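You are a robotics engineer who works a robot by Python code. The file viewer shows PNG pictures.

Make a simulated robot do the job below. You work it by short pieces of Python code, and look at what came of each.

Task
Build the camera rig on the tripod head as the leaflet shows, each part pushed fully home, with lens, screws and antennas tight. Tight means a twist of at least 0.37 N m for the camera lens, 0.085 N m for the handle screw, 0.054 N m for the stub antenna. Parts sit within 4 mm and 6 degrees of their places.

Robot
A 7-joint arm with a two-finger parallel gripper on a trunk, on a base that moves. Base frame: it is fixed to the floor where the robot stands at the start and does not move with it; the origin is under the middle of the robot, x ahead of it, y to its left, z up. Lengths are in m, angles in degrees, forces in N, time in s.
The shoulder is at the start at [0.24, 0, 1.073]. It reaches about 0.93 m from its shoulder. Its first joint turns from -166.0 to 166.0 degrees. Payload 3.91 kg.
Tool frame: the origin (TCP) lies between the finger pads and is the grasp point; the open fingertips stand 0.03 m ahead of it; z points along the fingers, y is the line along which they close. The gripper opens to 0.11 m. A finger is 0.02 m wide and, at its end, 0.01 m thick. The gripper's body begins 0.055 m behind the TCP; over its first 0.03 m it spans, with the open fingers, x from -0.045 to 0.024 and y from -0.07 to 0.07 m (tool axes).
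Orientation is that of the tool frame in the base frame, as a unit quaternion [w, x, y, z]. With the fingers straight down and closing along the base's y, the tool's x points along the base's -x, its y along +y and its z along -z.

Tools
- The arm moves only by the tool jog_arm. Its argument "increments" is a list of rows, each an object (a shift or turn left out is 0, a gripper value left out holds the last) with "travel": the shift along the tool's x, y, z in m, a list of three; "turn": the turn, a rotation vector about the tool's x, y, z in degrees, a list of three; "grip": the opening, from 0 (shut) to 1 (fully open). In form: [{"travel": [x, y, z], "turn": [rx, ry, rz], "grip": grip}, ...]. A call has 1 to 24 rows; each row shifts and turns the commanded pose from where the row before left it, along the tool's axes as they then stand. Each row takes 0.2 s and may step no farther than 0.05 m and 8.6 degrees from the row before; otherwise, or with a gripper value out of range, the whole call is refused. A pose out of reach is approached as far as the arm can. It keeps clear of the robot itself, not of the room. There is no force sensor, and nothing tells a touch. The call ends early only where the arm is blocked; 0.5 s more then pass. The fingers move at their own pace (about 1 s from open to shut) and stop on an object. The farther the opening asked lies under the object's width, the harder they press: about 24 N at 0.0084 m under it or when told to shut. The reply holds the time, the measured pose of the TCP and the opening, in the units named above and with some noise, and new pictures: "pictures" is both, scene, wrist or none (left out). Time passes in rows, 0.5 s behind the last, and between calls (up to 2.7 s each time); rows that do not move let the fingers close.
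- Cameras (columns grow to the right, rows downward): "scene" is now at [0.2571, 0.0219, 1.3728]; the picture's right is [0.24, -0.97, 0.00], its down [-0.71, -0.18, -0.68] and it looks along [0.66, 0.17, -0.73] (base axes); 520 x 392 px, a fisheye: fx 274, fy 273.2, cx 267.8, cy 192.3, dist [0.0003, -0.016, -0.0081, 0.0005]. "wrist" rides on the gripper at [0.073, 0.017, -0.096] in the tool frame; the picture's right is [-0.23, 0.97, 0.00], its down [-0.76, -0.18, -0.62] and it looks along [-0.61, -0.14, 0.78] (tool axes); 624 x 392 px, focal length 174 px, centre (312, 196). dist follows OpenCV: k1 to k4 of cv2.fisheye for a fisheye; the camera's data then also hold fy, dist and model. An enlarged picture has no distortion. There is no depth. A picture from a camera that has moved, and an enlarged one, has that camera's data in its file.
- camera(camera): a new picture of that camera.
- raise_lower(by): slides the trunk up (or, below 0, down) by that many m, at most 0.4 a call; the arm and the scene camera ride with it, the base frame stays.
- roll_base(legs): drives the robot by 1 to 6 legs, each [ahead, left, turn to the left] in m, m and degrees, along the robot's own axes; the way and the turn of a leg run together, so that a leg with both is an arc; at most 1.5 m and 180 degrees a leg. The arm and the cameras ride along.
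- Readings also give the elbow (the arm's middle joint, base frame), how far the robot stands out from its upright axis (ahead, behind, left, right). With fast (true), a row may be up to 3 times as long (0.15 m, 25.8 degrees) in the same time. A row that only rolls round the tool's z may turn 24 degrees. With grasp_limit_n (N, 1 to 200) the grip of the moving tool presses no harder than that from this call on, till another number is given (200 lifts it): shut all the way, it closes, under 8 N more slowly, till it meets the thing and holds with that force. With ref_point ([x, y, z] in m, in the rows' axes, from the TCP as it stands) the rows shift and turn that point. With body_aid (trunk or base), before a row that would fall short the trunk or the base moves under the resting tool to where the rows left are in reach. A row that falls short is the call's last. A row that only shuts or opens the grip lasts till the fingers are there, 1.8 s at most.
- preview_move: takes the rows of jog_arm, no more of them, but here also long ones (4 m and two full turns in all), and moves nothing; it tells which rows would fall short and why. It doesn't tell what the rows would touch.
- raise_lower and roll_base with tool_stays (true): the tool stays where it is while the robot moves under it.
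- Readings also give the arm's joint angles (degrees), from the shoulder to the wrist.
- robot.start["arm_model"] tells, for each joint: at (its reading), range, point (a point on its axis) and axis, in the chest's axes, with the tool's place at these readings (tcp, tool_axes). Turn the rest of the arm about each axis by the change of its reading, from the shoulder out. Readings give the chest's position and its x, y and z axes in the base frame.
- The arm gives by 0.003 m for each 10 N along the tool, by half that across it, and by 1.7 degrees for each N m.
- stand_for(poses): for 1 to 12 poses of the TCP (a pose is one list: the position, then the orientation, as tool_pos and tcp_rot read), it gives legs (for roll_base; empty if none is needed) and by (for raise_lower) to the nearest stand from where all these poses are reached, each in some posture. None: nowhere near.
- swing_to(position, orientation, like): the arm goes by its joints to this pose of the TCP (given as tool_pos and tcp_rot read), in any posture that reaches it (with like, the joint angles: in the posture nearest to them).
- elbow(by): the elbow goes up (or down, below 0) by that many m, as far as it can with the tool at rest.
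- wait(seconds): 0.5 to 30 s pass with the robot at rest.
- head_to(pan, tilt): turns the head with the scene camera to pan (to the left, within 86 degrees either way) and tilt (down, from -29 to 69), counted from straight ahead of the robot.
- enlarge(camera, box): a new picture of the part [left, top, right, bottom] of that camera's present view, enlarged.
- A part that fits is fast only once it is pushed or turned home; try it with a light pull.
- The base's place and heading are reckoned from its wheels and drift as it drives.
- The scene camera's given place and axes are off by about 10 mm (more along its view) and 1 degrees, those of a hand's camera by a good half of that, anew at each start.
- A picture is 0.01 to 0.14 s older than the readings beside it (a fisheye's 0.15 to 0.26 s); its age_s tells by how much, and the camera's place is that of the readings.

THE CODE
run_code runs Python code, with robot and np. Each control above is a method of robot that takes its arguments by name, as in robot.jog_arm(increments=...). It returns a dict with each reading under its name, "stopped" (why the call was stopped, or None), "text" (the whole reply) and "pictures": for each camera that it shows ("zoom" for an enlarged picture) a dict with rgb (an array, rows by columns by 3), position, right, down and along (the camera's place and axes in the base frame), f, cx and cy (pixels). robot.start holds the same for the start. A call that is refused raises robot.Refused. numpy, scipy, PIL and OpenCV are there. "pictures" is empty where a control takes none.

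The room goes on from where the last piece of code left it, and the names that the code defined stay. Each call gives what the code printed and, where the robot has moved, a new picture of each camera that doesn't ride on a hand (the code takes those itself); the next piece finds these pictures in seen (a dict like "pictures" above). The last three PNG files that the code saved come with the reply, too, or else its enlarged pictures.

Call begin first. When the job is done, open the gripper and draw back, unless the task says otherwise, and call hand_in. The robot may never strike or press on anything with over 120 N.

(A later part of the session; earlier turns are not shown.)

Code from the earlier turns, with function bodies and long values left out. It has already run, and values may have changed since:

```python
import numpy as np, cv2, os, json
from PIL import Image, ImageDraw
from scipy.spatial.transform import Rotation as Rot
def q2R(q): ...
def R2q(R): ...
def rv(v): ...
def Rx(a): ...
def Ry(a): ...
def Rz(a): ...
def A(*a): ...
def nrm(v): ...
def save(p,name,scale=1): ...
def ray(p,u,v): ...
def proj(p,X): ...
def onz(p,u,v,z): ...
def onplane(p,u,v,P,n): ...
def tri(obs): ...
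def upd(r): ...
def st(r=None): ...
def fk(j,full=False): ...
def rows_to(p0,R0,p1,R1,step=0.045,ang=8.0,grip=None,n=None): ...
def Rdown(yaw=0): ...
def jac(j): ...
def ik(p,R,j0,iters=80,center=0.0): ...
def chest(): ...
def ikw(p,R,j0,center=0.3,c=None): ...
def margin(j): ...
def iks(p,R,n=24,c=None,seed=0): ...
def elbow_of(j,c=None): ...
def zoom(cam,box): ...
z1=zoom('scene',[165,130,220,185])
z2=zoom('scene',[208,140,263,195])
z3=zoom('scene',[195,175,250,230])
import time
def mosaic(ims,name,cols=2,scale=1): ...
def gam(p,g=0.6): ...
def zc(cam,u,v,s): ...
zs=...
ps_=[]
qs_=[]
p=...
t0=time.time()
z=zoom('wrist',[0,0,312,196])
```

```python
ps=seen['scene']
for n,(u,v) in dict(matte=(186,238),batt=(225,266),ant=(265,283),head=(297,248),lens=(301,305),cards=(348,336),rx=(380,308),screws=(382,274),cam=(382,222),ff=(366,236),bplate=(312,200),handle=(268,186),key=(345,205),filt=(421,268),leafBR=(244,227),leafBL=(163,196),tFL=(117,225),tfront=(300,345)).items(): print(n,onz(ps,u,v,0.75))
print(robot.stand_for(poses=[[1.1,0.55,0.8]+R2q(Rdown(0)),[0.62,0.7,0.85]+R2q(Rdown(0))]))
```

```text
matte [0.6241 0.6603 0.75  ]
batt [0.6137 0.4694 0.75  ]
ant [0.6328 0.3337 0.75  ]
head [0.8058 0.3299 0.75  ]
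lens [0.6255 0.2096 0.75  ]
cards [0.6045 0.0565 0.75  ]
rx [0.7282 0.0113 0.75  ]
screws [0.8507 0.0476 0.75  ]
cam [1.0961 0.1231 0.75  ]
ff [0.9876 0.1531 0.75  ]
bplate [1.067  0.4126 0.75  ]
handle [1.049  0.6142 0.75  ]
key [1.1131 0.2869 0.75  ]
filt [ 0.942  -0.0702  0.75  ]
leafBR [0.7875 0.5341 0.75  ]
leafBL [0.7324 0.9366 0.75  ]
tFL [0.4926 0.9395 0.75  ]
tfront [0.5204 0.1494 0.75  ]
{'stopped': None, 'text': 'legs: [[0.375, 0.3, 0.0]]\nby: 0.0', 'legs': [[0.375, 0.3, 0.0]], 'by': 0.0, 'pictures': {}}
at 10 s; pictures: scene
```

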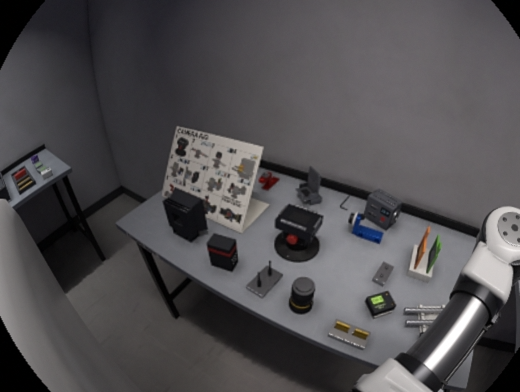

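```python
lib4=r'''
import time,pickle
S=globals().get('S',{})
def upd(r):
    if 'tool_pos' in r:
        S['p']=np.array(r['tool_pos']);S['R']=q2R(r['tcp_rot']);S['w']=r['gripper_width'];S['j']=np.array(r['joint angles']);S['r']=r
    return r
def st(r=None):
    r=r or S['r'];R=q2R(r['tcp_rot'])
    print('t',r['t'],'p',np.array(r['tool_pos']),'z',R[:,2].round(3),'y',R[:,1].round(3),'w',r['gripper_width'],'j',np.round(r['joint angles']).astype(int),'stop',r['stopped'])
class Short(Exception): pass
def _odd(r):
    return [l for l in r['text'].split('\n') if any(k in l for k in ('out of reach','blocked','short','stopped'))]
def jog(rows,**kw):
    for i in range(0,len(rows),24):
        r=upd(robot.jog_arm(increments=rows[i:i+24],**kw))
        o=_odd(r)
        if r['stopped'] or o:
            st(r); raise Short(str(r['stopped'])+' '+' | '.join(o))
    return r
def check(rows):
    if len(rows)>24:
        # merge pairs is not exact; only test the first 24
        rows=rows[:24]
    t=robot.preview_move(increments=rows)['text']
    if 'every row is in reach' not in t: raise Short('preview: '+t)
def perr(p,R):
    return np.linalg.norm(np.array(p)-S['p']),np.degrees(np.linalg.norm(Rot.from_matrix(S['R'].T@R).as_rotvec()))
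def go(p=None,R=None,step=0.04,ang=8.0,fine=0,grip=None,pre=True,**kw):
    p=S['p'].copy() if p is None else np.array(p,float);R=S['R'].copy() if R is None else R
    rows=rows_to(S['p'],S['R'],p,R,step,ang,grip)
    if pre: check(rows)
    jog(rows,**kw)
    for k in range(fine):
        e,a=perr(p,R)
        if e<0.00025 and a<0.13: break
        jog(rows_to(S['p'],S['R'],p,R,step,ang))
    return S['p']
def rel(d,step=0.04,**kw):
    """shift by d in base axes, no turn"""
    d=np.array(d,float);n=max(1,int(np.ceil(np.linalg.norm(d)/step-1e-9)))
    return jog([{'travel':[float(x) for x in S['R'].T@d/n]}]*n,**kw)
def grip(w,n=None):
    kw={} if n is None else {'grasp_limit_n':n}
    r=jog([{'grip':float(np.clip(w/0.11,0,1))}],**kw);return r['gripper_width']
def wait(s=0.5): return upd(robot.wait(seconds=s))
def zoom(cam,box):
    r=robot.enlarge(camera=cam,box=[int(round(b)) for b in box]); p=r['pictures']['zoom'];p['cam']=cam;return p
def zc(cam,u,v,s):
    if cam=='wrist':
        w=s;h=s*392/624;u=np.clip(u,w/2,624-w/2);v=np.clip(v,h/2,392-h/2)
        return zoom(cam,[u-w/2,v-h/2,u+w/2,v+h/2])
    u=np.clip(u,s/2,520-s/2);v=np.clip(v,s/2,392-s/2)
    return zoom(cam,[u-s/2,v-s/2,u+s/2,v+s/2])
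def cam(c):
    p=robot.camera(camera=c)['pictures'][c];p['cam']=c;return p
def mosaic(ims,name,cols=2,scale=1):
    ims=[np.asarray(i['rgb'] if isinstance(i,dict) else i) for i in ims]
    h=max(i.shape[0] for i in ims);w=max(i.shape[1] for i in ims);rows=(len(ims)+cols-1)//cols
    M=np.zeros((rows*h,cols*w,3),np.uint8)
    for k,i in enumerate(ims): M[(k//cols)*h:(k//cols)*h+i.shape[0],(k%cols)*w:(k%cols)*w+i.shape[1]]=i
    save(M,name,scale)
def gam(p,g=0.6):
    a=np.asarray(p['rgb'] if isinstance(p,dict) else p)/255.
    return (a**g*255).astype(np.uint8)
def Rtool(z,x):
    z=nrm(z);x=np.array(x,float);x=nrm(x-z*(x@z));return np.stack([x,np.cross(z,x),z],1)
'''
open('lib4.py','w').write(lib4); exec(lib4)
r=upd(robot.roll_base(legs=[[0.15,0.22,0]]));print(r['text'])
```

```text
t: 12.7
tool_pos: [0.591, -0.2301, 1.035]
tcp_rot: [0.001, 0.706, 0.708, 0.0]
gripper_width: 0.1101
joint angles: [13.2, 108.2, 81.1, 98.6, 70.7, 95.6, 155.8]
elbow: [0.7089, 0.1101, 1.1908]
trunk travel left (down, up): [-0.59, 0.092]
robot x, y, heading: [0.1461, 0.222, 0.2]
stands out: [0.635, 0.34, 0.34, 0.499]
chest position: [0.2846, 0.2197, 1.0761]
chest axes: [[1.0, 0.0023, 0.0003], [-0.0023, 1.0, 0.0004], [-0.0003, -0.0004, 1.0]]
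head pan, tilt: [35.0, 34.9]
at 13 s; pictures: scene
```

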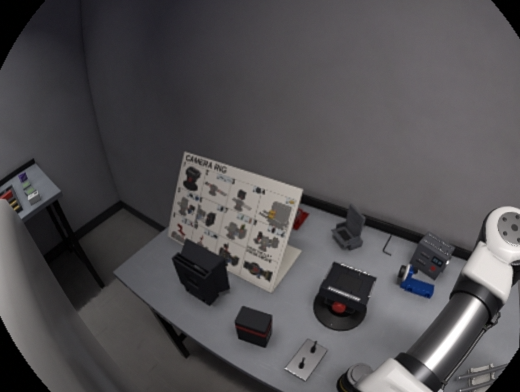

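```python
def tiles(cam_,box,s):
    out=[];l,t,r_,b=box
    sh=s if cam_=='scene' else s*392/624
    nx=max(1,int(np.ceil((r_-l)/(s*0.85))));ny=max(1,int(np.ceil((b-t)/(sh*0.85))))
    for iy in range(ny):
        for ix in range(nx):
            out.append(zc(cam_,l+(ix+.5)*(r_-l)/nx,t+(iy+.5)*(b-t)/ny,s))
    return out
def rectify(pics,O,U,V,w,h,res):
    """picture of the plane O+u*U+v*V, u in 0..w, v in 0..h"""
    uu,vv=np.meshgrid(np.arange(int(w/res))*res,np.arange(int(h/res))*res)
    X=np.array(O)+uu[...,None]*np.array(U)+vv[...,None]*np.array(V)
    out=np.zeros(X.shape,np.uint8);best=np.full(uu.shape,-1e9)
    for p in pics:
        q=proj(p,X)-0.5;H,W=p['rgb'].shape[:2]
        m=np.minimum(np.minimum(q[...,0],W-1-q[...,0]),np.minimum(q[...,1],H-1-q[...,1]))
        im=cv2.remap(np.asarray(p['rgb']),q[...,0].astype(np.float32),q[...,1].astype(np.float32),cv2.INTER_CUBIC)
        k=(m>best)&(m>0);out[k]=im[k];best[k]=m[k]
    return out
ps=seen['scene']
BR=onz(ps,273,293,0.75);BL=onz(ps,167,236,0.75);print(BR,BL)
U=nrm(BR-BL);TR=onplane(ps,303,189,BR,U);TL=onplane(ps,184,152,BL,U);print(TR,TL)
V=nrm(BR-TR);V=nrm(V-U*(V@U))
T=tiles('scene',[165,150,305,295],62);print(len(T))
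LF=(TL-0.01*U-0.01*V,U,V)
im=rectify(T,*LF,np.linalg.norm(BR-BL)+0.02,np.linalg.norm(BR-TR)+0.02,0.00028);save(gam(im,0.8),'a.png');print(im.shape)
```

```text
[0.7601 0.516  0.75  ] [0.73   0.9448 0.75  ]
[0.8996 0.5258 1.0185] [0.8804 0.9553 1.0094]
9
(1152, 1606, 3)
at 13 s; pictures: a.png
```

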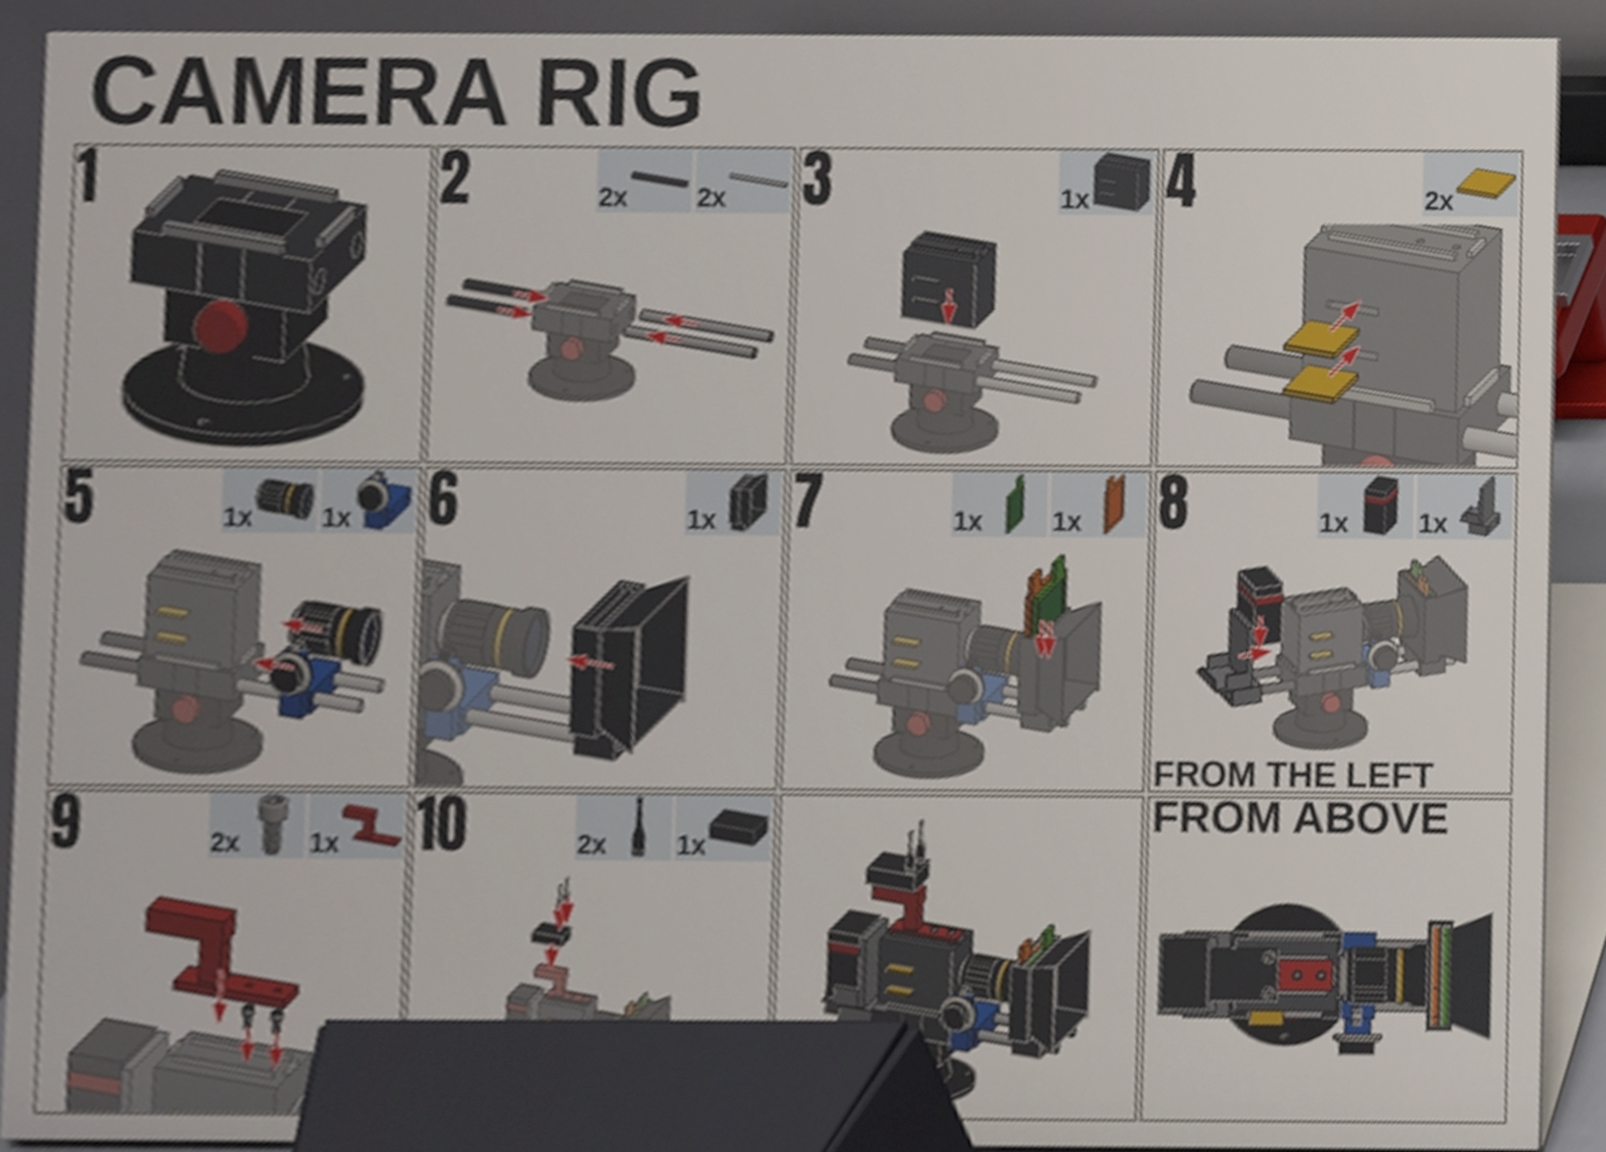

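```python
def path(wps,step=0.04,ang=8.0,run=True,**kw):
    rows=[];p,R=S['p'],S['R'];long=[]
    for p1,R1 in wps:
        p1=p if p1 is None else np.array(p1,float);R1=R if R1 is None else R1
        rows+=rows_to(p,R,p1,R1,step,ang);long+=rows_to(p,R,p1,R1,0.2,30);p,R=p1,R1
    t=robot.preview_move(increments=rows if len(rows)<=24 else long)['text']
    if not run: return t
    if 'every row is in reach' not in t: raise Short('preview: '+t)
    return jog(rows,**kw)
C=A(0.82,0.66,0.89)
z=nrm([0.55,0.35,-0.75]);R1=Rtool(z,[-1,0,-1])
wps=[(A(0.72,0.0,1.06),Rdown(-45)),(A(0.72,0.3,1.06),Rdown(0)),(C-0.2*z,R1)]
print(path(wps,run=False))
path(wps);st();print(S['r']['elbow'])
p=cam('wrist');save(p,'a.png')
```

```text
every row is in reach
t 17.7 p [0.7106 0.589  1.042 ] z [ 0.551  0.351 -0.757] y [-0.253  0.935  0.25 ] w 0.1101 j [-116   89   68  127  106   78  159] stop None
[0.2561, 0.5616, 1.0812]
at 18 s; pictures: scene, a.png
```

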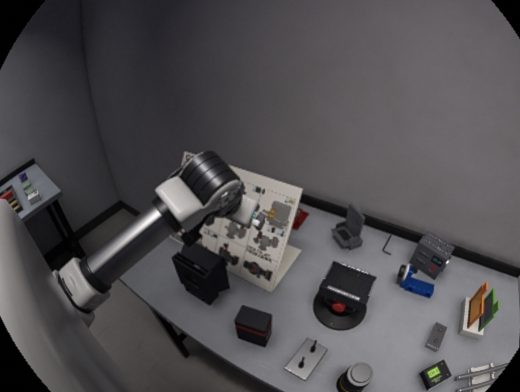

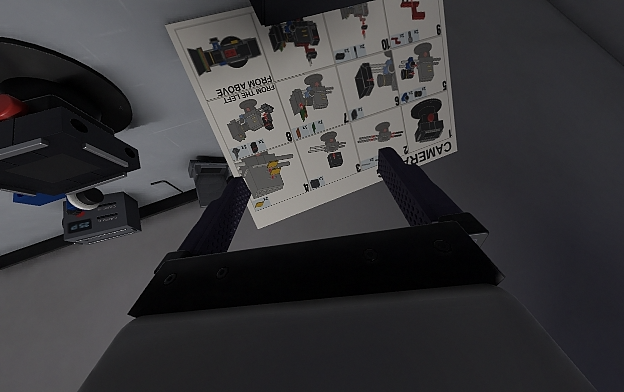

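```python
def wtiles(X,s=208):
    """tiles of the wrist view that cover the points X"""
    p=cam('wrist');q=proj(p,np.array(X))
    l,t=np.maximum(q.min(0),0);r_,b=np.minimum(q.max(0),[624,250])
    return tiles('wrist',[l,t,r_,b],s)
LC=[BL,BR,TR,TL]
CAL=[]
def shot():
    wait(0.5);CAL.append(dict(p=S['p'].copy(),R=S['R'].copy(),j=S['j'].copy(),T=wtiles(LC,250)));print(len(CAL),len(CAL[-1]['T']),S['j'])
shot()
for zz,roll,d in [([0.55,0.35,-0.75],-70,0.2),([0.35,0.55,-0.75],-130,0.22),([0.7,0.45,-0.55],-190,0.2),([0.5,0.2,-0.85],-250,0.2),([0.4,0.65,-0.6],-290,0.24)]:
    z=nrm(zz);R=Rtool(z,[-1,0,-1])@Rz(roll)
    try: path([(C-d*z,R)]);shot()
    except Short as e: print(e)
```

```text
1 4 [-115.3   89.4   68.5  126.5  105.9   77.9  158.5]
2 4 [-112.3   80.6   64.1  127.4  110.5   86.4   91.4]
3 4 [-99.9  96.   68.6 128.6 113.7  98.9   7.2]
4 4 [-117.2   51.2   62.8  141.7  133.6   88.2  -16.3]
5 4 [-102.9   76.6   54.7  113.3  104.4   98.1  -76.6]
6 2 [ -98.3   86.9   70.5  141.7  130.2  108.9 -158.9]
at 31 s; pictures: scene, 110_zoom.png, 115_zoom.png, 116_zoom.png
```

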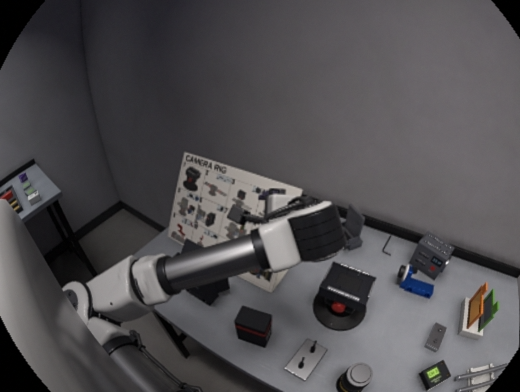

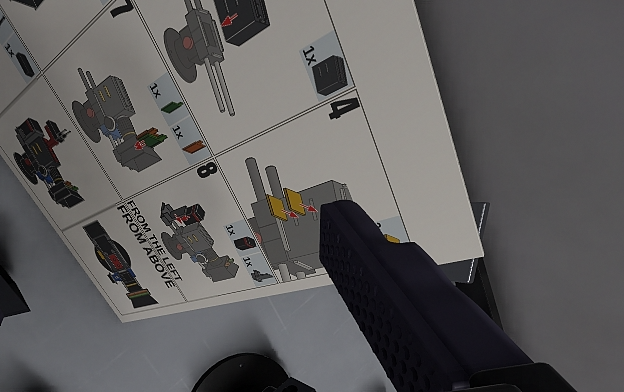

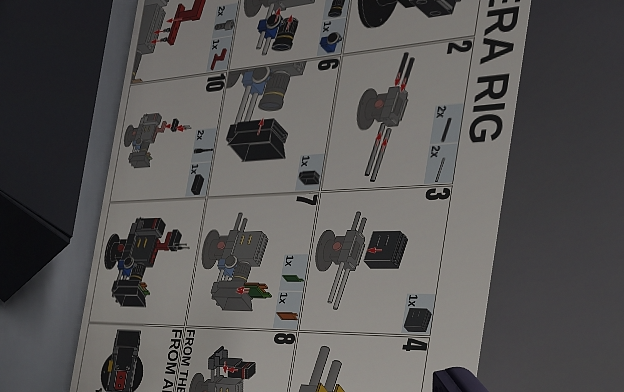

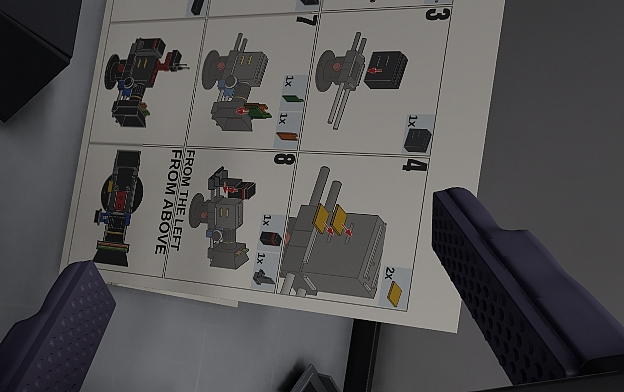

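```python
from scipy.optimize import least_squares
sift=cv2.SIFT_create(contrastThreshold=0.02)
W_,H_,RES=0.46,0.33,0.0004
ref=cv2.cvtColor(rectify(T,*LF,W_,H_,RES),cv2.COLOR_RGB2GRAY)
def feats(pics):
    # returns (ref pixel) -> ray data, by rectifying with the rough plane, a homography, then patch matching
    im=cv2.cvtColor(rectify(pics,*LF,W_,H_,RES),cv2.COLOR_RGB2GRAY)
    k1,d1=sift.detectAndCompute(ref,None);k2,d2=sift.detectAndCompute(im,None)
    m=[a for a,b in cv2.BFMatcher().knnMatch(d1,d2,k=2) if a.distance<0.75*b.distance]
    a=np.float32([k1[x.queryIdx].pt for x in m]);b=np.float32([k2[x.trainIdx].pt for x in m])
    H,inl=cv2.findHomography(a,b,cv2.RANSAC,2.5)
    w=cv2.warpPerspective(im,H,ref.shape[::-1],flags=cv2.INTER_CUBIC|cv2.WARP_INVERSE_MAP)
    out={}
    for i,(x,y) in enumerate(PTS):
        h=18;s=4
        t=ref[y-h:y+h+1,x-h:x+h+1];q=w[y-h-s:y+h+s+1,x-h-s:x+h+s+1]
        if q.min()<3: continue
        c=cv2.matchTemplate(cv2.GaussianBlur(q,(0,0),0.8),cv2.GaussianBlur(t,(0,0),0.8),cv2.TM_CCOEFF_NORMED);iy,ix=np.unravel_index(c.argmax(),c.shape)
        if c.max()<0.9 or not(0<ix<2*s and 0<iy<2*s): continue
        dx=0.5*(c[iy,ix-1]-c[iy,ix+1])/(c[iy,ix-1]-2*c[iy,ix]+c[iy,ix+1]);dy=0.5*(c[iy-1,ix]-c[iy+1,ix])/(c[iy-1,ix]-2*c[iy,ix]+c[iy+1,ix])
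        v=H@A(x+ix-s+dx,y+iy-s+dy,1);v=v[:2]/v[2]*RES
        X=LF[0]+v[0]*LF[1]+v[1]*LF[2];p=pics[0];d=X-p['position']
        out[i]=A(d@p['right'],d@p['down'])/(d@p['along'])
    return out,int(inl.sum())
PTS=cv2.goodFeaturesToTrack(ref,400,0.03,18,blockSize=9).reshape(-1,2).astype(int)
PTS=[(x,y) for x,y in PTS if 40<x<1060 and 30<y<(690 if x<720 else 770)]
OBS=[]
for c in CAL:
    o,n=feats(c['T']);OBS.append((c['T'][0],o,'wrist'));print(n,len(o))
o,n=feats(T);OBS.append((T[0],o,'scene'))
def camRt(p): return np.stack([p['right'],p['down'],p['along']],1),np.array(p['position'])
def solve(OBS,free_f=False):
    ids=sorted({i for _,o,_ in OBS for i in o if sum(i in oo for _,oo,_ in OBS)>=3});ix={i:k for k,i in enumerate(ids)}
    uv=np.array([PTS[i] for i in ids])*RES
    def pts(x):
        h=x[12:20];d=1+h[6]*uv[:,0]+h[7]*uv[:,1]
        u=((1+h[0])*uv[:,0]+h[1]*uv[:,1]+h[2])/d;v=(h[3]*uv[:,0]+(1+h[4])*uv[:,1]+h[5])/d
        n=np.cross(LF[1],LF[2]);w=x[20]+x[21]*u+x[22]*v
        return LF[0]+u[:,None]*LF[1]+v[:,None]*LF[2]+w[:,None]*n
    def res(x,split=False):
        X=pts(x);out=[]
        for p,o,c in OBS:
            R,t=camRt(p);d=x[:6] if c=='wrist' else x[6:12]
            t=t+R@d[:3];R=R@Rot.from_rotvec(d[3:]).as_matrix()
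            k=[i for i in o if i in ix];Y=(X[[ix[i] for i in k]]-t)@R
            f=1+(x[23] if c=='wrist' and free_f else 0)
            out.append(((Y[:,:2]/Y[:,2:]*f-np.array([o[i] for i in k]))*Y[:,2:]*1000).ravel())
        return out if split else np.concatenate(out+[[x[23]]])
    s=least_squares(res,np.zeros(24),loss='soft_l1',f_scale=0.2)
    print('wrist',s.x[:3]*1000,np.degrees(s.x[3:6]),'scene',s.x[6:9]*1000,np.degrees(s.x[9:12]),'f',s.x[23])
    for r_ in res(s.x,True): print('  rms',r_.std().round(3),'mean',r_.reshape(-1,2).mean(0).round(3))
    return s.x,pts(s.x),ids
x1,X1,ids=solve(OBS);x2,_,_=solve(OBS,True)
```

```text
788 68
647 69
575 85
773 63
493 32
748 53
wrist [ 0.9305 -0.9227 -1.4576] [-0.1326  0.5845 -0.1039] scene [ 2.5481 -2.5354 -6.3295] [-0.3082  0.39    0.7406] f 0.0
  rms 0.194 mean [0.345 0.086]
  rms 0.315 mean [-0.38  -0.157]
  rms 0.204 mean [ 0.234 -0.049]
  rms 0.237 mean [-0.378 -0.03 ]
  rms 0.322 mean [-0.156  0.332]
  rms 0.194 mean [-0.047  0.049]
  rms 0.021 mean [-0.  0.]
wrist [ 1.035  -0.5183 -2.493 ] [-0.0647  0.5714 -0.1226] scene [ 2.4708 -3.0591 -7.1525] [-0.3408  0.4039  0.7355] f 0.00388313581219741
  rms 0.201 mean [0.328 0.068]
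  rms 0.265 mean [-0.301 -0.124]
  rms 0.207 mean [ 0.207 -0.058]
  rms 0.236 mean [-0.399 -0.029]
  rms 0.317 mean [-0.115  0.358]
  rms 0.228 mean [-0.048  0.086]
  rms 0.023 mean [0. 0.]
at 31 s; pictures: none, as the robot has not moved
```

```python
DEL={'wrist':x1[:6].copy(),'scene':x1[6:12].copy()}
lib5=r'''
def fix(p):
    """picture with the calibrated camera pose"""
    if 'raw' not in p: p['raw']=(np.stack([p['right'],p['down'],p['along']],1),np.array(p['position']))
    R,t=p['raw'];d=DEL[p['cam']]
    t=t+R@d[:3];R=R@Rot.from_rotvec(d[3:]).as_matrix()
    p['position']=t;p['right'],p['down'],p['along']=R[:,0],R[:,1],R[:,2]
    return p
def zoom(cam,box):
    r=robot.enlarge(camera=cam,box=[int(round(b)) for b in box]); p=r['pictures']['zoom'];p['cam']=cam;p['tool']=(S['p'].copy(),S['R'].copy());return fix(p)
def cam(c):
    p=robot.camera(camera=c)['pictures'][c];p['cam']=c;p['tool']=(S['p'].copy(),S['R'].copy());return fix(p)
'''
open('lib5.py','w').write(lib5); exec(lib5)
import copy
OBS0=[({k:copy.deepcopy(v) for k,v in p.items() if k!='rgb'},o,c) for p,o,c in OBS]
p=cam('wrist')
O=LF[0]+0.2*U+0.115*V
q=proj(p,np.array([O,O+0.25*U,O+0.25*U+0.21*V,O+0.21*V]));print(q)
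TT=tiles('wrist',[*q.min(0),*q.max(0)],110);print(len(TT))
im=rectify(TT,O,U,V,0.25,0.21,0.00016);save(gam(im,0.7),'a.png')
```

```text
[[342.6625  61.3417]
 [322.9915 198.7249]
 [230.0353 185.8327]
 [247.6314  73.3584]]
6
at 31 s; pictures: a.png
```

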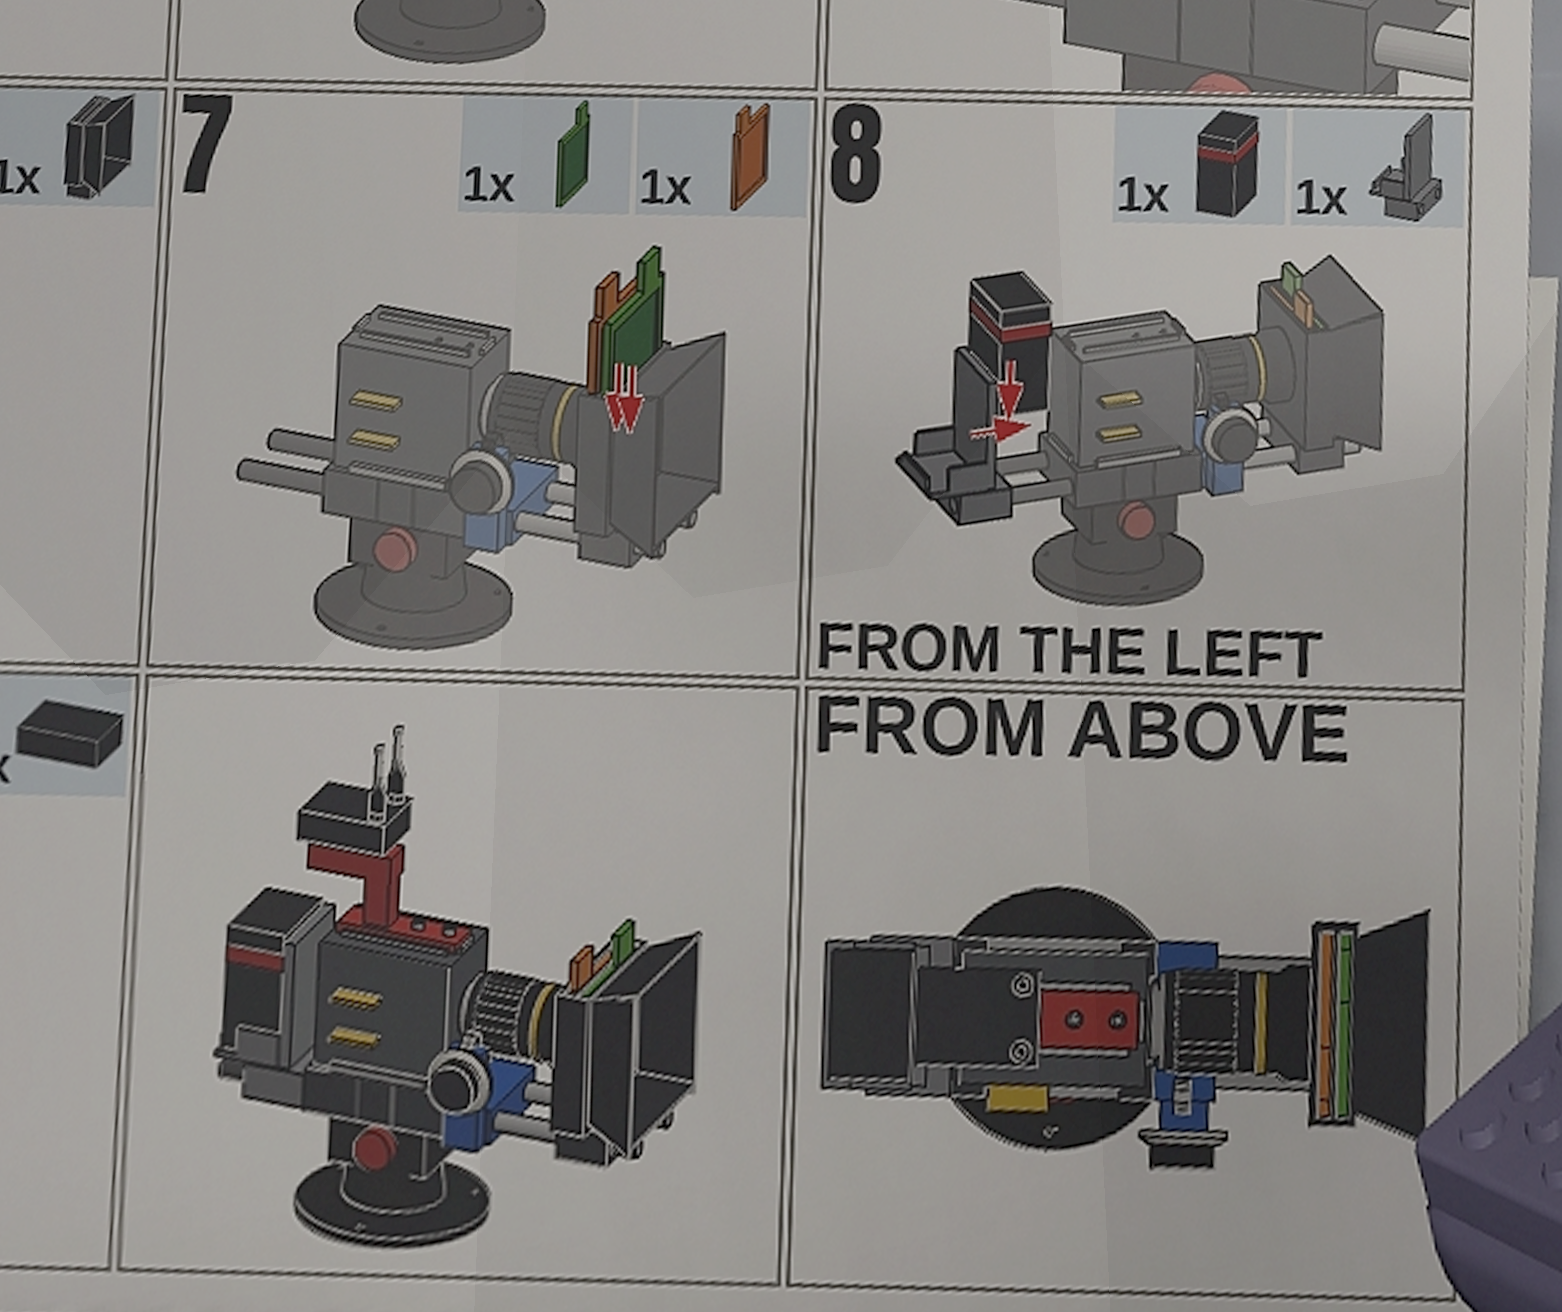

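```python
os.makedirs('keep',exist_ok=True)
Image.open('a.png').save('keep/leaf_right.jpg',quality=95)
O=LF[0]+0.0*U+0.115*V
q=proj(p,np.array([O,O+0.23*U,O+0.23*U+0.21*V,O+0.21*V]));print(q)
TT=tiles('wrist',[*np.maximum(q.min(0),0),*q.max(0)],104);print(len(TT))
im=rectify(TT,O,U,V,0.23,0.21,0.00018);save(gam(im,0.7),'a.png');Image.open('a.png').save('keep/leaf_left.jpg',quality=95)
```

```text
[[357.8641 -44.8269]
 [340.3419  77.5487]
 [245.5492  86.6681]
 [261.3146 -14.1042]]
4
at 31 s; pictures: a.png
```

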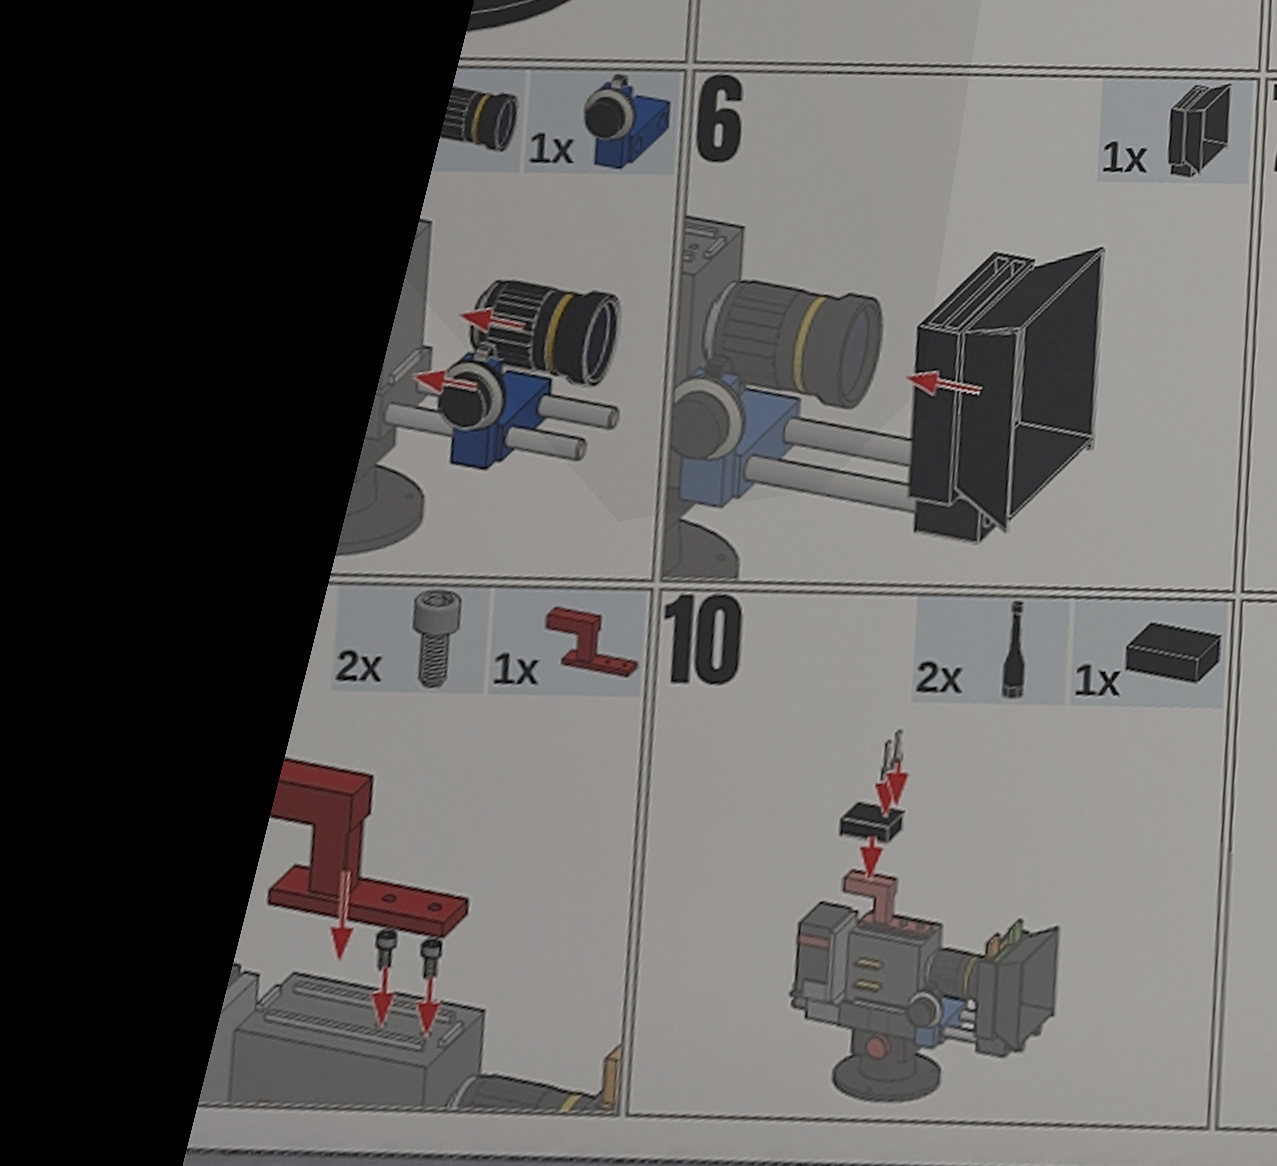

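```python
lib6=r'''
def draw(p,segs=(),pts=(),scale=1,g=0.6,col=(0,255,0),grid=0):
    im=np.ascontiguousarray(gam(p,g))
    if scale!=1: im=cv2.resize(im,None,fx=scale,fy=scale,interpolation=cv2.INTER_CUBIC)
    for s in segs:
        s=np.array(s,float)
        if ((s-p['position'])@p['along']).min()<0.01: continue
        q=(proj(p,s)*scale-0.5)*16
        if np.abs(q).max()>1e7: continue
        cv2.polylines(im,[q.round().astype(np.int32)],False,col,1,cv2.LINE_AA,4)
    for X in pts:
        q=(proj(p,X)*scale-0.5)*16
        if np.abs(q).max()<1e7: cv2.circle(im,tuple(int(a) for a in q.round()),40,(255,0,0),1,cv2.LINE_AA,4)
    return im
def box(lo,hi):
    c=[A(x,y,z) for x in(lo[0],hi[0]) for y in(lo[1],hi[1]) for z in(lo[2],hi[2])]
    return [np.array([c[a],c[b]]) for a in range(8) for b in range(a+1,8) if bin(a^b).count('1')==1]
def circ(c,n,r,k=48,a0=0,a1=360):
    n=nrm(n);u=nrm(np.cross(n,[0,0,1]) if abs(n[2])<0.9 else np.cross([0,1,0],n));v=np.cross(n,u);t=np.radians(np.linspace(a0,a1,k+1))
    return np.array(c,float)+r*(np.cos(t)[:,None]*u+np.sin(t)[:,None]*v)
def xf(segs,p,R): return [np.array(p)+np.array(s)@R.T for s in segs]
def toolpose(p):
    """tool pose of a wrist picture, from its 4-decimal camera data"""
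    R,t=p['raw'];Rt=R@MOUNT[0].T;u,_,vt=np.linalg.svd(Rt);Rt=u@vt
    return t-Rt@MOUNT[1],Rt
def fingers(w): return box([-.01,w/2,-.02],[.01,w/2+.01,.03])+box([-.01,-w/2-.01,-.02],[.01,-w/2,.03])
'''
open('lib6.py','w').write(lib6); exec(lib6)
Rs=[c['R'].T@camRt(c['T'][0])[0] for c in CAL];ts=[c['R'].T@(camRt(c['T'][0])[1]-c['p']) for c in CAL]
MOUNT=(Rot.from_matrix(np.array(Rs)).mean().as_matrix(),np.mean(ts,0));print(MOUNT,np.std(ts,0))
FI=[];ims=[]
for w in [0.11,0.05,0.012]:
    grip(w);wait(1.0);p=cam('wrist');tp,tR=toolpose(p);print(S['w'],tp,S['p'])
    for sgn in ([-1,1] if w>0.02 else [0]):
        q=proj(p,tp+tR@A(0,sgn*w/2,0.02));z=zc('wrist',q[0],q[1],104);z['w']=S['w'];FI.append(z)
        ims.append(draw(z,xf(fingers(S['w']),tp,tR),g=0.5))
mosaic(ims,'a.png')
```

```text
(array([[-0.2266, -0.7614, -0.6074],
       [ 0.974 , -0.1771, -0.1414],
       [ 0.0001, -0.6236,  0.7817]]), array([ 0.0731,  0.0166, -0.0945])) [0.0004 0.0008 0.001 ]
0.1101 [0.7201 0.5    1.0367] [0.7205 0.4994 1.037 ]
0.0498 [0.7201 0.5    1.0367] [0.7205 0.4994 1.037 ]
0.0117 [0.7201 0.5    1.0367] [0.7205 0.4994 1.037 ]
at 37 s; pictures: scene, a.png
```

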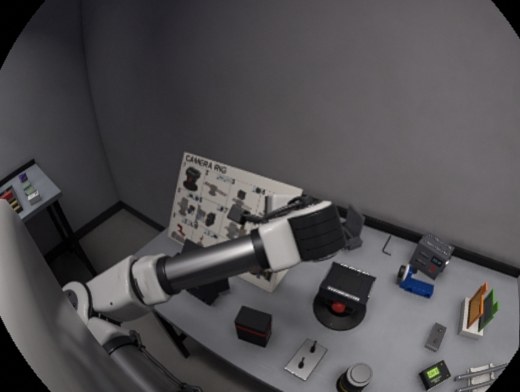

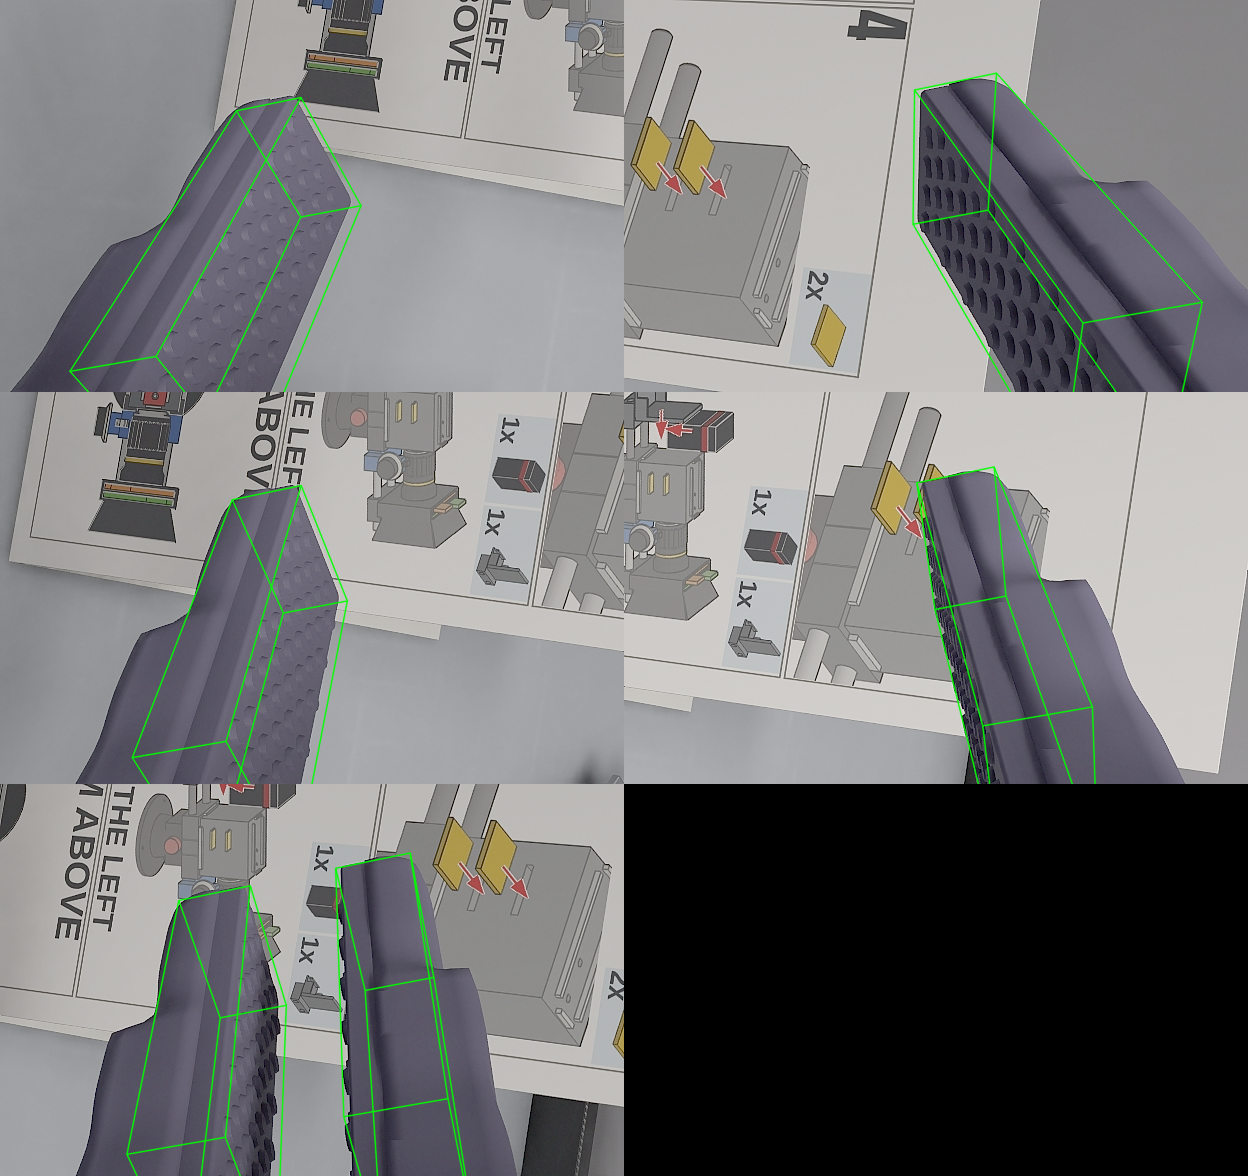

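```python
data=[(c['p'],)+camRt(c['T'][0]) for c in CAL]+[(np.array(robot.start['tool_pos']),)+camRt(robot.start['pictures']['wrist'])]+[(A(0.4478,-0.4512,1.0345),np.array([[0.9737,-0.2278,0.0031],[-0.1799,-0.7607,0.6237],[-0.1398,-0.6078,-0.7816]]).T,A(0.4639,-0.3767,1.1298))]
M=[];b=[]
for p_,Rc,tc in data:
    Rt=Rc@MOUNT[0].T;print((tc-Rt@A(0.073,0.017,-0.096)-p_)*1000, (Rt.T@(tc-p_))*1000)
    M.append(np.c_[Rt,np.eye(3)]);b.append(tc-p_)
M=np.vstack(M);b=np.concatenate(b);x=np.linalg.lstsq(M,b,rcond=None)[0];print(x*1000);print((M@x-b).reshape(-1,3)*1000)
for c in CAL:
    print((fk(c['j'])[0]),np.degrees(Rot.from_matrix(c['R'].T@camRt(c['T'][0])[0]@MOUNT[0].T).as_rotvec()))
```

```text
[ 1.3215 -0.4148 -1.9962] [ 73.1712  15.7809 -93.8967]
[-0.6736  0.1727  0.1348] [ 72.8049  17.5346 -96.4014]
[0.9319 1.0777 0.0784] [ 73.2508  15.9138 -95.1206]
[ 1.4276  0.2785 -2.1059] [ 72.1334  17.7383 -93.6916]
[ 0.5149  1.0793 -2.1702] [ 73.4079  16.1949 -93.6964]
[-0.0402  1.4653 -1.5212] [ 73.6265  16.3646 -94.0854]
[-1.3334  1.5915 -0.3698] [ 74.3305  18.573  -95.6109]
[-0.703   1.4496 -0.6858] [ 74.4385  16.3019 -95.303 ]
[ 73.3407  16.7206 -95.667    0.1427   0.7028  -0.8282]
[[-1.1963  0.9566  0.6399]
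 [ 1.2202  0.2672 -1.2327]
 [-0.2737 -0.1851 -0.9644]
 [-0.9736  0.8578  1.42  ]
 [-0.3961  0.0907  1.0485]
 [-0.0827 -0.4141  0.3565]
 [ 1.1344 -1.1671 -0.7912]
 [ 0.5677 -0.4059 -0.4766]]
[ 0.4289  0.3683 -0.0301] [-0.1129 -0.0221  0.1135]
[ 0.4256  0.3666 -0.0349] [-0.0453 -0.0786 -0.0593]
[ 0.4583  0.3154 -0.0137] [-0.0367  0.0336  0.0593]
[ 0.3981  0.3486 -0.0739] [ 0.1053 -0.0679  0.0027]
[ 0.4381  0.3977 -0.0175] [ 0.0863  0.0858 -0.1322]
[ 0.4362  0.2787 -0.0374] [0.0034 0.0492 0.016 ]
at 37 s; pictures: none, as the robot has not moved
```

```python
OB2=[]
for (p_,o,c),cc in zip(OBS0,CAL):
    R=cc['R']@MOUNT[0];t=cc['p']+cc['R']@A(0.073,0.017,-0.096)
    OB2.append((dict(position=t,right=R[:,0],down=R[:,1],along=R[:,2]),o,c))
OB2.append(OBS0[-1])
_=solve(OB2)
OB3=[]
for (p_,o,c),cc in zip(OBS0,CAL):
    ch=A(0.2846,0.2197,1.0761)
    pp,RR=fk(cc['j']);R=RR@MOUNT[0];t=ch+pp+RR@A(0.073,0.017,-0.096);print((ch+pp-cc['p'])*1000)
    OB3.append((dict(position=t,right=R[:,0],down=R[:,1],along=R[:,2]),o,c))
OB3.append(OBS0[-1])
_=solve(OB3)
print(S['r']['chest position'],S['r']['chest axes'])
```

```text
wrist [ -1.2411   2.5092 -10.0035] [-0.2388  1.347  -1.0604] scene [  9.3842  -3.4037 -28.3981] [-0.0271 -0.0855 -0.5274] f 0.0
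  rms 0.352 mean [-0.108  0.397]
  rms 0.303 mean [0.439 0.233]
  rms 0.126 mean [-0.143 -0.146]
  rms 0.371 mean [0.589 0.039]
  rms 0.229 mean [-0.282  0.074]
  rms 0.78 mean [-0.285 -1.329]
  rms 0.047 mean [-0.001 -0.   ]
[ 1.9469 -2.2571  2.8199]
[ 1.1118 -2.633   3.1867]
[ 1.9966 -1.6905  4.7448]
[ 2.5738 -2.1882  2.0616]
[ 1.5633 -1.1339 -0.3159]
[ 0.4293 -0.9596  1.6592]
wrist [  2.0515   8.8993 -22.4518] [-0.1268  0.284   0.1918] scene [ 11.6361 -13.1821 -62.7192] [-0.4274  0.3845  1.3224] f 0.0
  rms 0.585 mean [-0.965 -0.053]
  rms 0.305 mean [0.04  0.386]
  rms 0.322 mean [ 0.457 -0.078]
  rms 0.498 mean [-0.721 -0.019]
  rms 0.89 mean [ 0.226 -0.432]
  rms 0.611 mean [0.303 0.154]
  rms 0.054 mean [-0.001 -0.002]
[0.2833, 0.2195, 1.0749] [[1.0, 0.0024, 0.0], [-0.0024, 1.0, 0.0], [0.0, 0.0, 1.0]]
at 37 s; pictures: none, as the robot has not moved
```

```python
MOUNT=(MOUNT[0],A(0.073,0.017,-0.096))
u_,_,vt_=np.linalg.svd(MOUNT[0]);MOUNT=(u_@vt_,MOUNT[1])
lib7=r'''
def upd(r):
    if 'tool_pos' in r:
        S['p']=np.array(r['tool_pos']);S['R']=q2R(r['tcp_rot']);S['w']=r['gripper_width'];S['j']=np.array(r['joint angles']);S['r']=r
        p=r['pictures'].get('wrist') or robot.camera(camera='wrist')['pictures']['wrist']
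        p['cam']='wrist';fix(p);S['p'],S['R']=toolpose(p);p['tool']=(S['p'].copy(),S['R'].copy());S['pic']=p
    return r
def st(r=None):
    r=S['r'];R=S['R']
    print('t',r['t'],'p',S['p'],'z',R[:,2].round(3),'y',R[:,1].round(3),'w',r['gripper_width'],'j',np.round(r['joint angles']).astype(int),'elb',np.round(r['elbow'],2),r['stopped'] or '')
def jog(rows,**kw):
    for i in range(0,len(rows),24):
        r=upd(robot.jog_arm(increments=rows[i:i+24],pictures='wrist',**kw))
        o=_odd(r)
        if r['stopped'] or o:
            st(r); raise Short(str(r['stopped'])+' '+' | '.join(o))
    return r
def path(wps,step=0.04,ang=8.0,run=True,**kw):
    rows=[];p,R=S['p'],S['R'];long=[]
    for p1,R1 in wps:
        p1=p if p1 is None else np.array(p1,float);R1=R if R1 is None else R1
        rows+=rows_to(p,R,p1,R1,step,ang);long+=rows_to(p,R,p1,R1,0.2,30);p,R=p1,R1
    t=robot.preview_move(increments=rows if len(rows)<=24 else long)['text']
    if not run: return t
    if 'every row is in reach' not in t: raise Short('preview: '+t)
    return jog(rows,**kw)
def blank(name='n.png'):
    save(np.zeros((8,8,3)),name)
'''
open('lib7.py','w').write(lib7); exec(lib7)
grip(0.11)
upd(robot.raise_lower(by=0.07));st()
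r=upd(robot.elbow(by=0.1));st()
def shot():
    wait(1.0);CAL.append(dict(p=np.array(S['r']['tool_pos']),R=S['R'].copy(),j=S['j'].copy(),T=wtiles(LC,250)));st()
for P,R in [(A(0.70,0.55,1.09),Rtool([0.5,0.3,-0.8],[-1,0,-1])@Rz(-180)),(A(0.70,0.62,1.06),Rtool([0.8,0.5,-0.1],[0,0,1])),(A(0.72,0.62,1.07),Rtool([0.3,0.3,-0.9],[0,-1,0])),(A(0.72,0.62,1.0),Rdown(15))]:
    print(path([(P,R)],run=False))
```

```text
t 39.7 p [0.7197 0.5012 1.1047] z [ 0.409  0.667 -0.623] y [0.567 0.349 0.746] w 0.1099 j [ -98   87   71  142  130  109 -159] elb [0.36 0.58 1.14] 
t 40.9 p [0.72   0.5013 1.1049] z [ 0.409  0.667 -0.623] y [0.567 0.349 0.746] w 0.1099 j [-103  104   76  142  122   95 -169] elb [0.34 0.57 1.24] 
every row is in reach
would fall short: row 7, 8, 9, 10, 11, 12 (row 7: joint 4, 5 at its end (1 is at the shoulder); short by 0.004 m and 2.0 degrees; another posture of the arm reaches the last pose; with body_aid the robot looks for a place from which the rows are in reach)
would fall short: row 4, 5, 6, 7, 8, 9, 10, 11, 12, 13, 14, 15, 16, 17, 18, 19 (row 4: joint 6, 7 at its end (1 is at the shoulder); short by 0.004 m and 7.0 degrees; another posture of the arm reaches the last pose; with body_aid the robot looks for a place from which the rows are in reach)
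would fall short: row 5, 6, 7, 8, 9, 10, 11 (row 5: joint 6, 7 at its end (1 is at the shoulder); short by 0.01 m and 6.0 degrees; another posture of the arm reaches the last pose; with body_aid the robot looks for a place from which the rows are in reach)
at 41 s; pictures: scene
```

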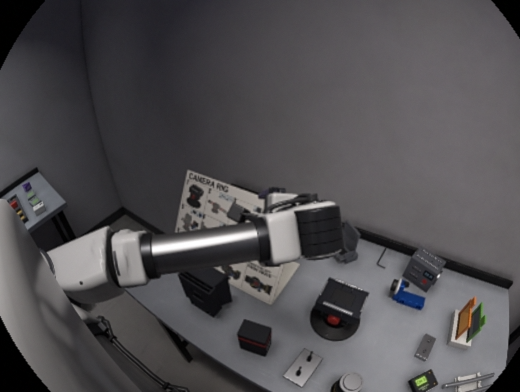

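```python
for P,R in [(A(0.72,0.55,1.09),Rtool([0.5,0.3,-0.8],[-1,0,-1])@Rz(-180)),(A(0.76,0.58,1.03),Rdown(90)),(A(0.76,0.62,1.0),Rdown(10)),(A(0.74,0.62,1.02),Rtool([0.35,0.8,-0.45],[-1,0,0])),(A(0.72,0.66,1.03),Rtool([0.8,0.45,-0.3],[0,1,0]))]:
    try: path([(P,R)]);shot()
    except Short as e: print(e)
blank()
```

```text
t 45.3 p [0.7185 0.5499 1.0901] z [ 0.508  0.301 -0.807] y [ 0.217 -0.952 -0.218] w 0.1099 j [-117  104   77  130   98   66  -29] elb [0.26 0.54 1.25] 
t 49.3 p [0.7632 0.5794 1.0314] z [-0.002 -0.002 -1.   ] y [-1.    -0.     0.002] w 0.1099 j [-93 102  88  97  78  91  85] elb [0.4  0.57 1.22] 
t 53.0 p [0.7586 0.6213 0.9992] z [-0.003  0.002 -1.   ] y [-0.175  0.985  0.002] w 0.1099 j [-93  96  87  92  84  93 171] elb [0.4  0.58 1.19] 
t 56.2 p [0.7402 0.6185 1.0199] z [ 0.356  0.817 -0.453] y [-0.005  0.486  0.874] w 0.1099 j [-101  106  104  130  150   83  149] elb [0.35 0.57 1.24] 
preview: would fall short: row 4, 5, 6, 7 (row 4: joint 5, 7 at its end (1 is at the shoulder); short by 0.004 m and 6.0 degrees; another posture of the arm reaches the last pose; with body_aid the robot looks for a place from which the rows are in reach)
at 56 s; pictures: scene, n.png
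```

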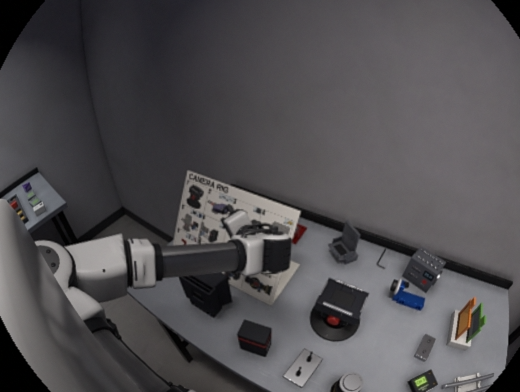

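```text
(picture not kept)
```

```python
def raw(p):
    q={k:v for k,v in p.items()}
    if 'raw' in p: R,t=p['raw'];q.update(position=t,right=R[:,0],down=R[:,1],along=R[:,2])
    return q
path([(A(0.76,0.5,1.08),Rdown(30)),(A(0.75,0.1,1.08),Rdown(-10)),(A(0.65,-0.2,1.05),Rdown(-60))]);st()
OBSN=list(OBS0)
for c in CAL[6:]:
    TT=[raw(t) for t in c['T']]
    try:
        o,n=feats(TT);OBSN.append((TT[0],o,'wrist'));print(n,len(o))
    except Exception as e: print(e)
for pan,tilt in [(45,45),(10,55),(65,25)]:
    upd(robot.head_to(pan=pan,tilt=tilt));wait(1.0);p=cam('scene');q=proj(p,np.array(LC))
    TT=[raw(t) for t in tiles('scene',[*q.min(0),*q.max(0)],85)]
    o,n=feats(TT);OBSN.append((TT[0],o,'scene'));print(n,len(o))
OBSN=[o for o in OBSN if len(o[1])>8]
x3,X3,ids=solve(OBSN);x4,_,_=solve(OBSN,True)
upd(robot.head_to(pan=5,tilt=55));blank()
```

```text
t 62.9 p [ 0.6458 -0.2019  1.0525] z [-0.003  0.004 -1.   ] y [ 0.869  0.494 -0.001] w 0.1099 j [  6 106  86 102  74  91 132] elb [0.72 0.15 1.24] 
625 91
371 45
568 41
754 47
1682 350
1423 350
1513 350
wrist [ 0.7671 -0.8775 -1.1236] [-0.1133  0.7911 -0.5215] scene [ 4.6072 -1.2098 -7.6444] [-0.1784  0.2298  0.303 ] f 0.0
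  rms 0.276 mean [ 0.439 -0.01 ]
  rms 0.146 mean [-0.231 -0.267]
  rms 0.389 mean [0.743 0.136]
  rms 0.238 mean [-0.278  0.038]
  rms 0.404 mean [-0.004  0.765]
  rms 0.147 mean [-0.071 -0.006]
  rms 0.382 mean [-0.321 -0.013]
  rms 0.202 mean [-0.152 -0.276]
  rms 0.294 mean [ 0.157 -0.155]
  rms 0.326 mean [-0.076  0.304]
  rms 0.469 mean [-0.042  0.473]
  rms 0.132 mean [0.084 0.103]
  rms 0.093 mean [ 0.023 -0.016]
  rms 0.078 mean [ 0.033 -0.046]
wrist [ 0.8518 -0.729  -1.6277] [-0.0833  0.7745 -0.5237] scene [ 4.6094 -1.2253 -7.6496] [-0.1806  0.2317  0.3043] f 0.002194890963991169
  rms 0.298 mean [ 0.43  -0.022]
  rms 0.16 mean [-0.189 -0.254]
  rms 0.394 mean [0.743 0.133]
  rms 0.224 mean [-0.281  0.04 ]
  rms 0.414 mean [0.03  0.821]
  rms 0.16 mean [-0.073  0.001]
  rms 0.38 mean [-0.317 -0.012]
  rms 0.198 mean [-0.148 -0.293]
  rms 0.317 mean [ 0.168 -0.162]
  rms 0.305 mean [-0.089  0.279]
  rms 0.468 mean [-0.053  0.473]
  rms 0.132 mean [0.082 0.105]
  rms 0.094 mean [ 0.023 -0.017]
  rms 0.077 mean [ 0.034 -0.046]
at 72 s; pictures: scene, n.png
```

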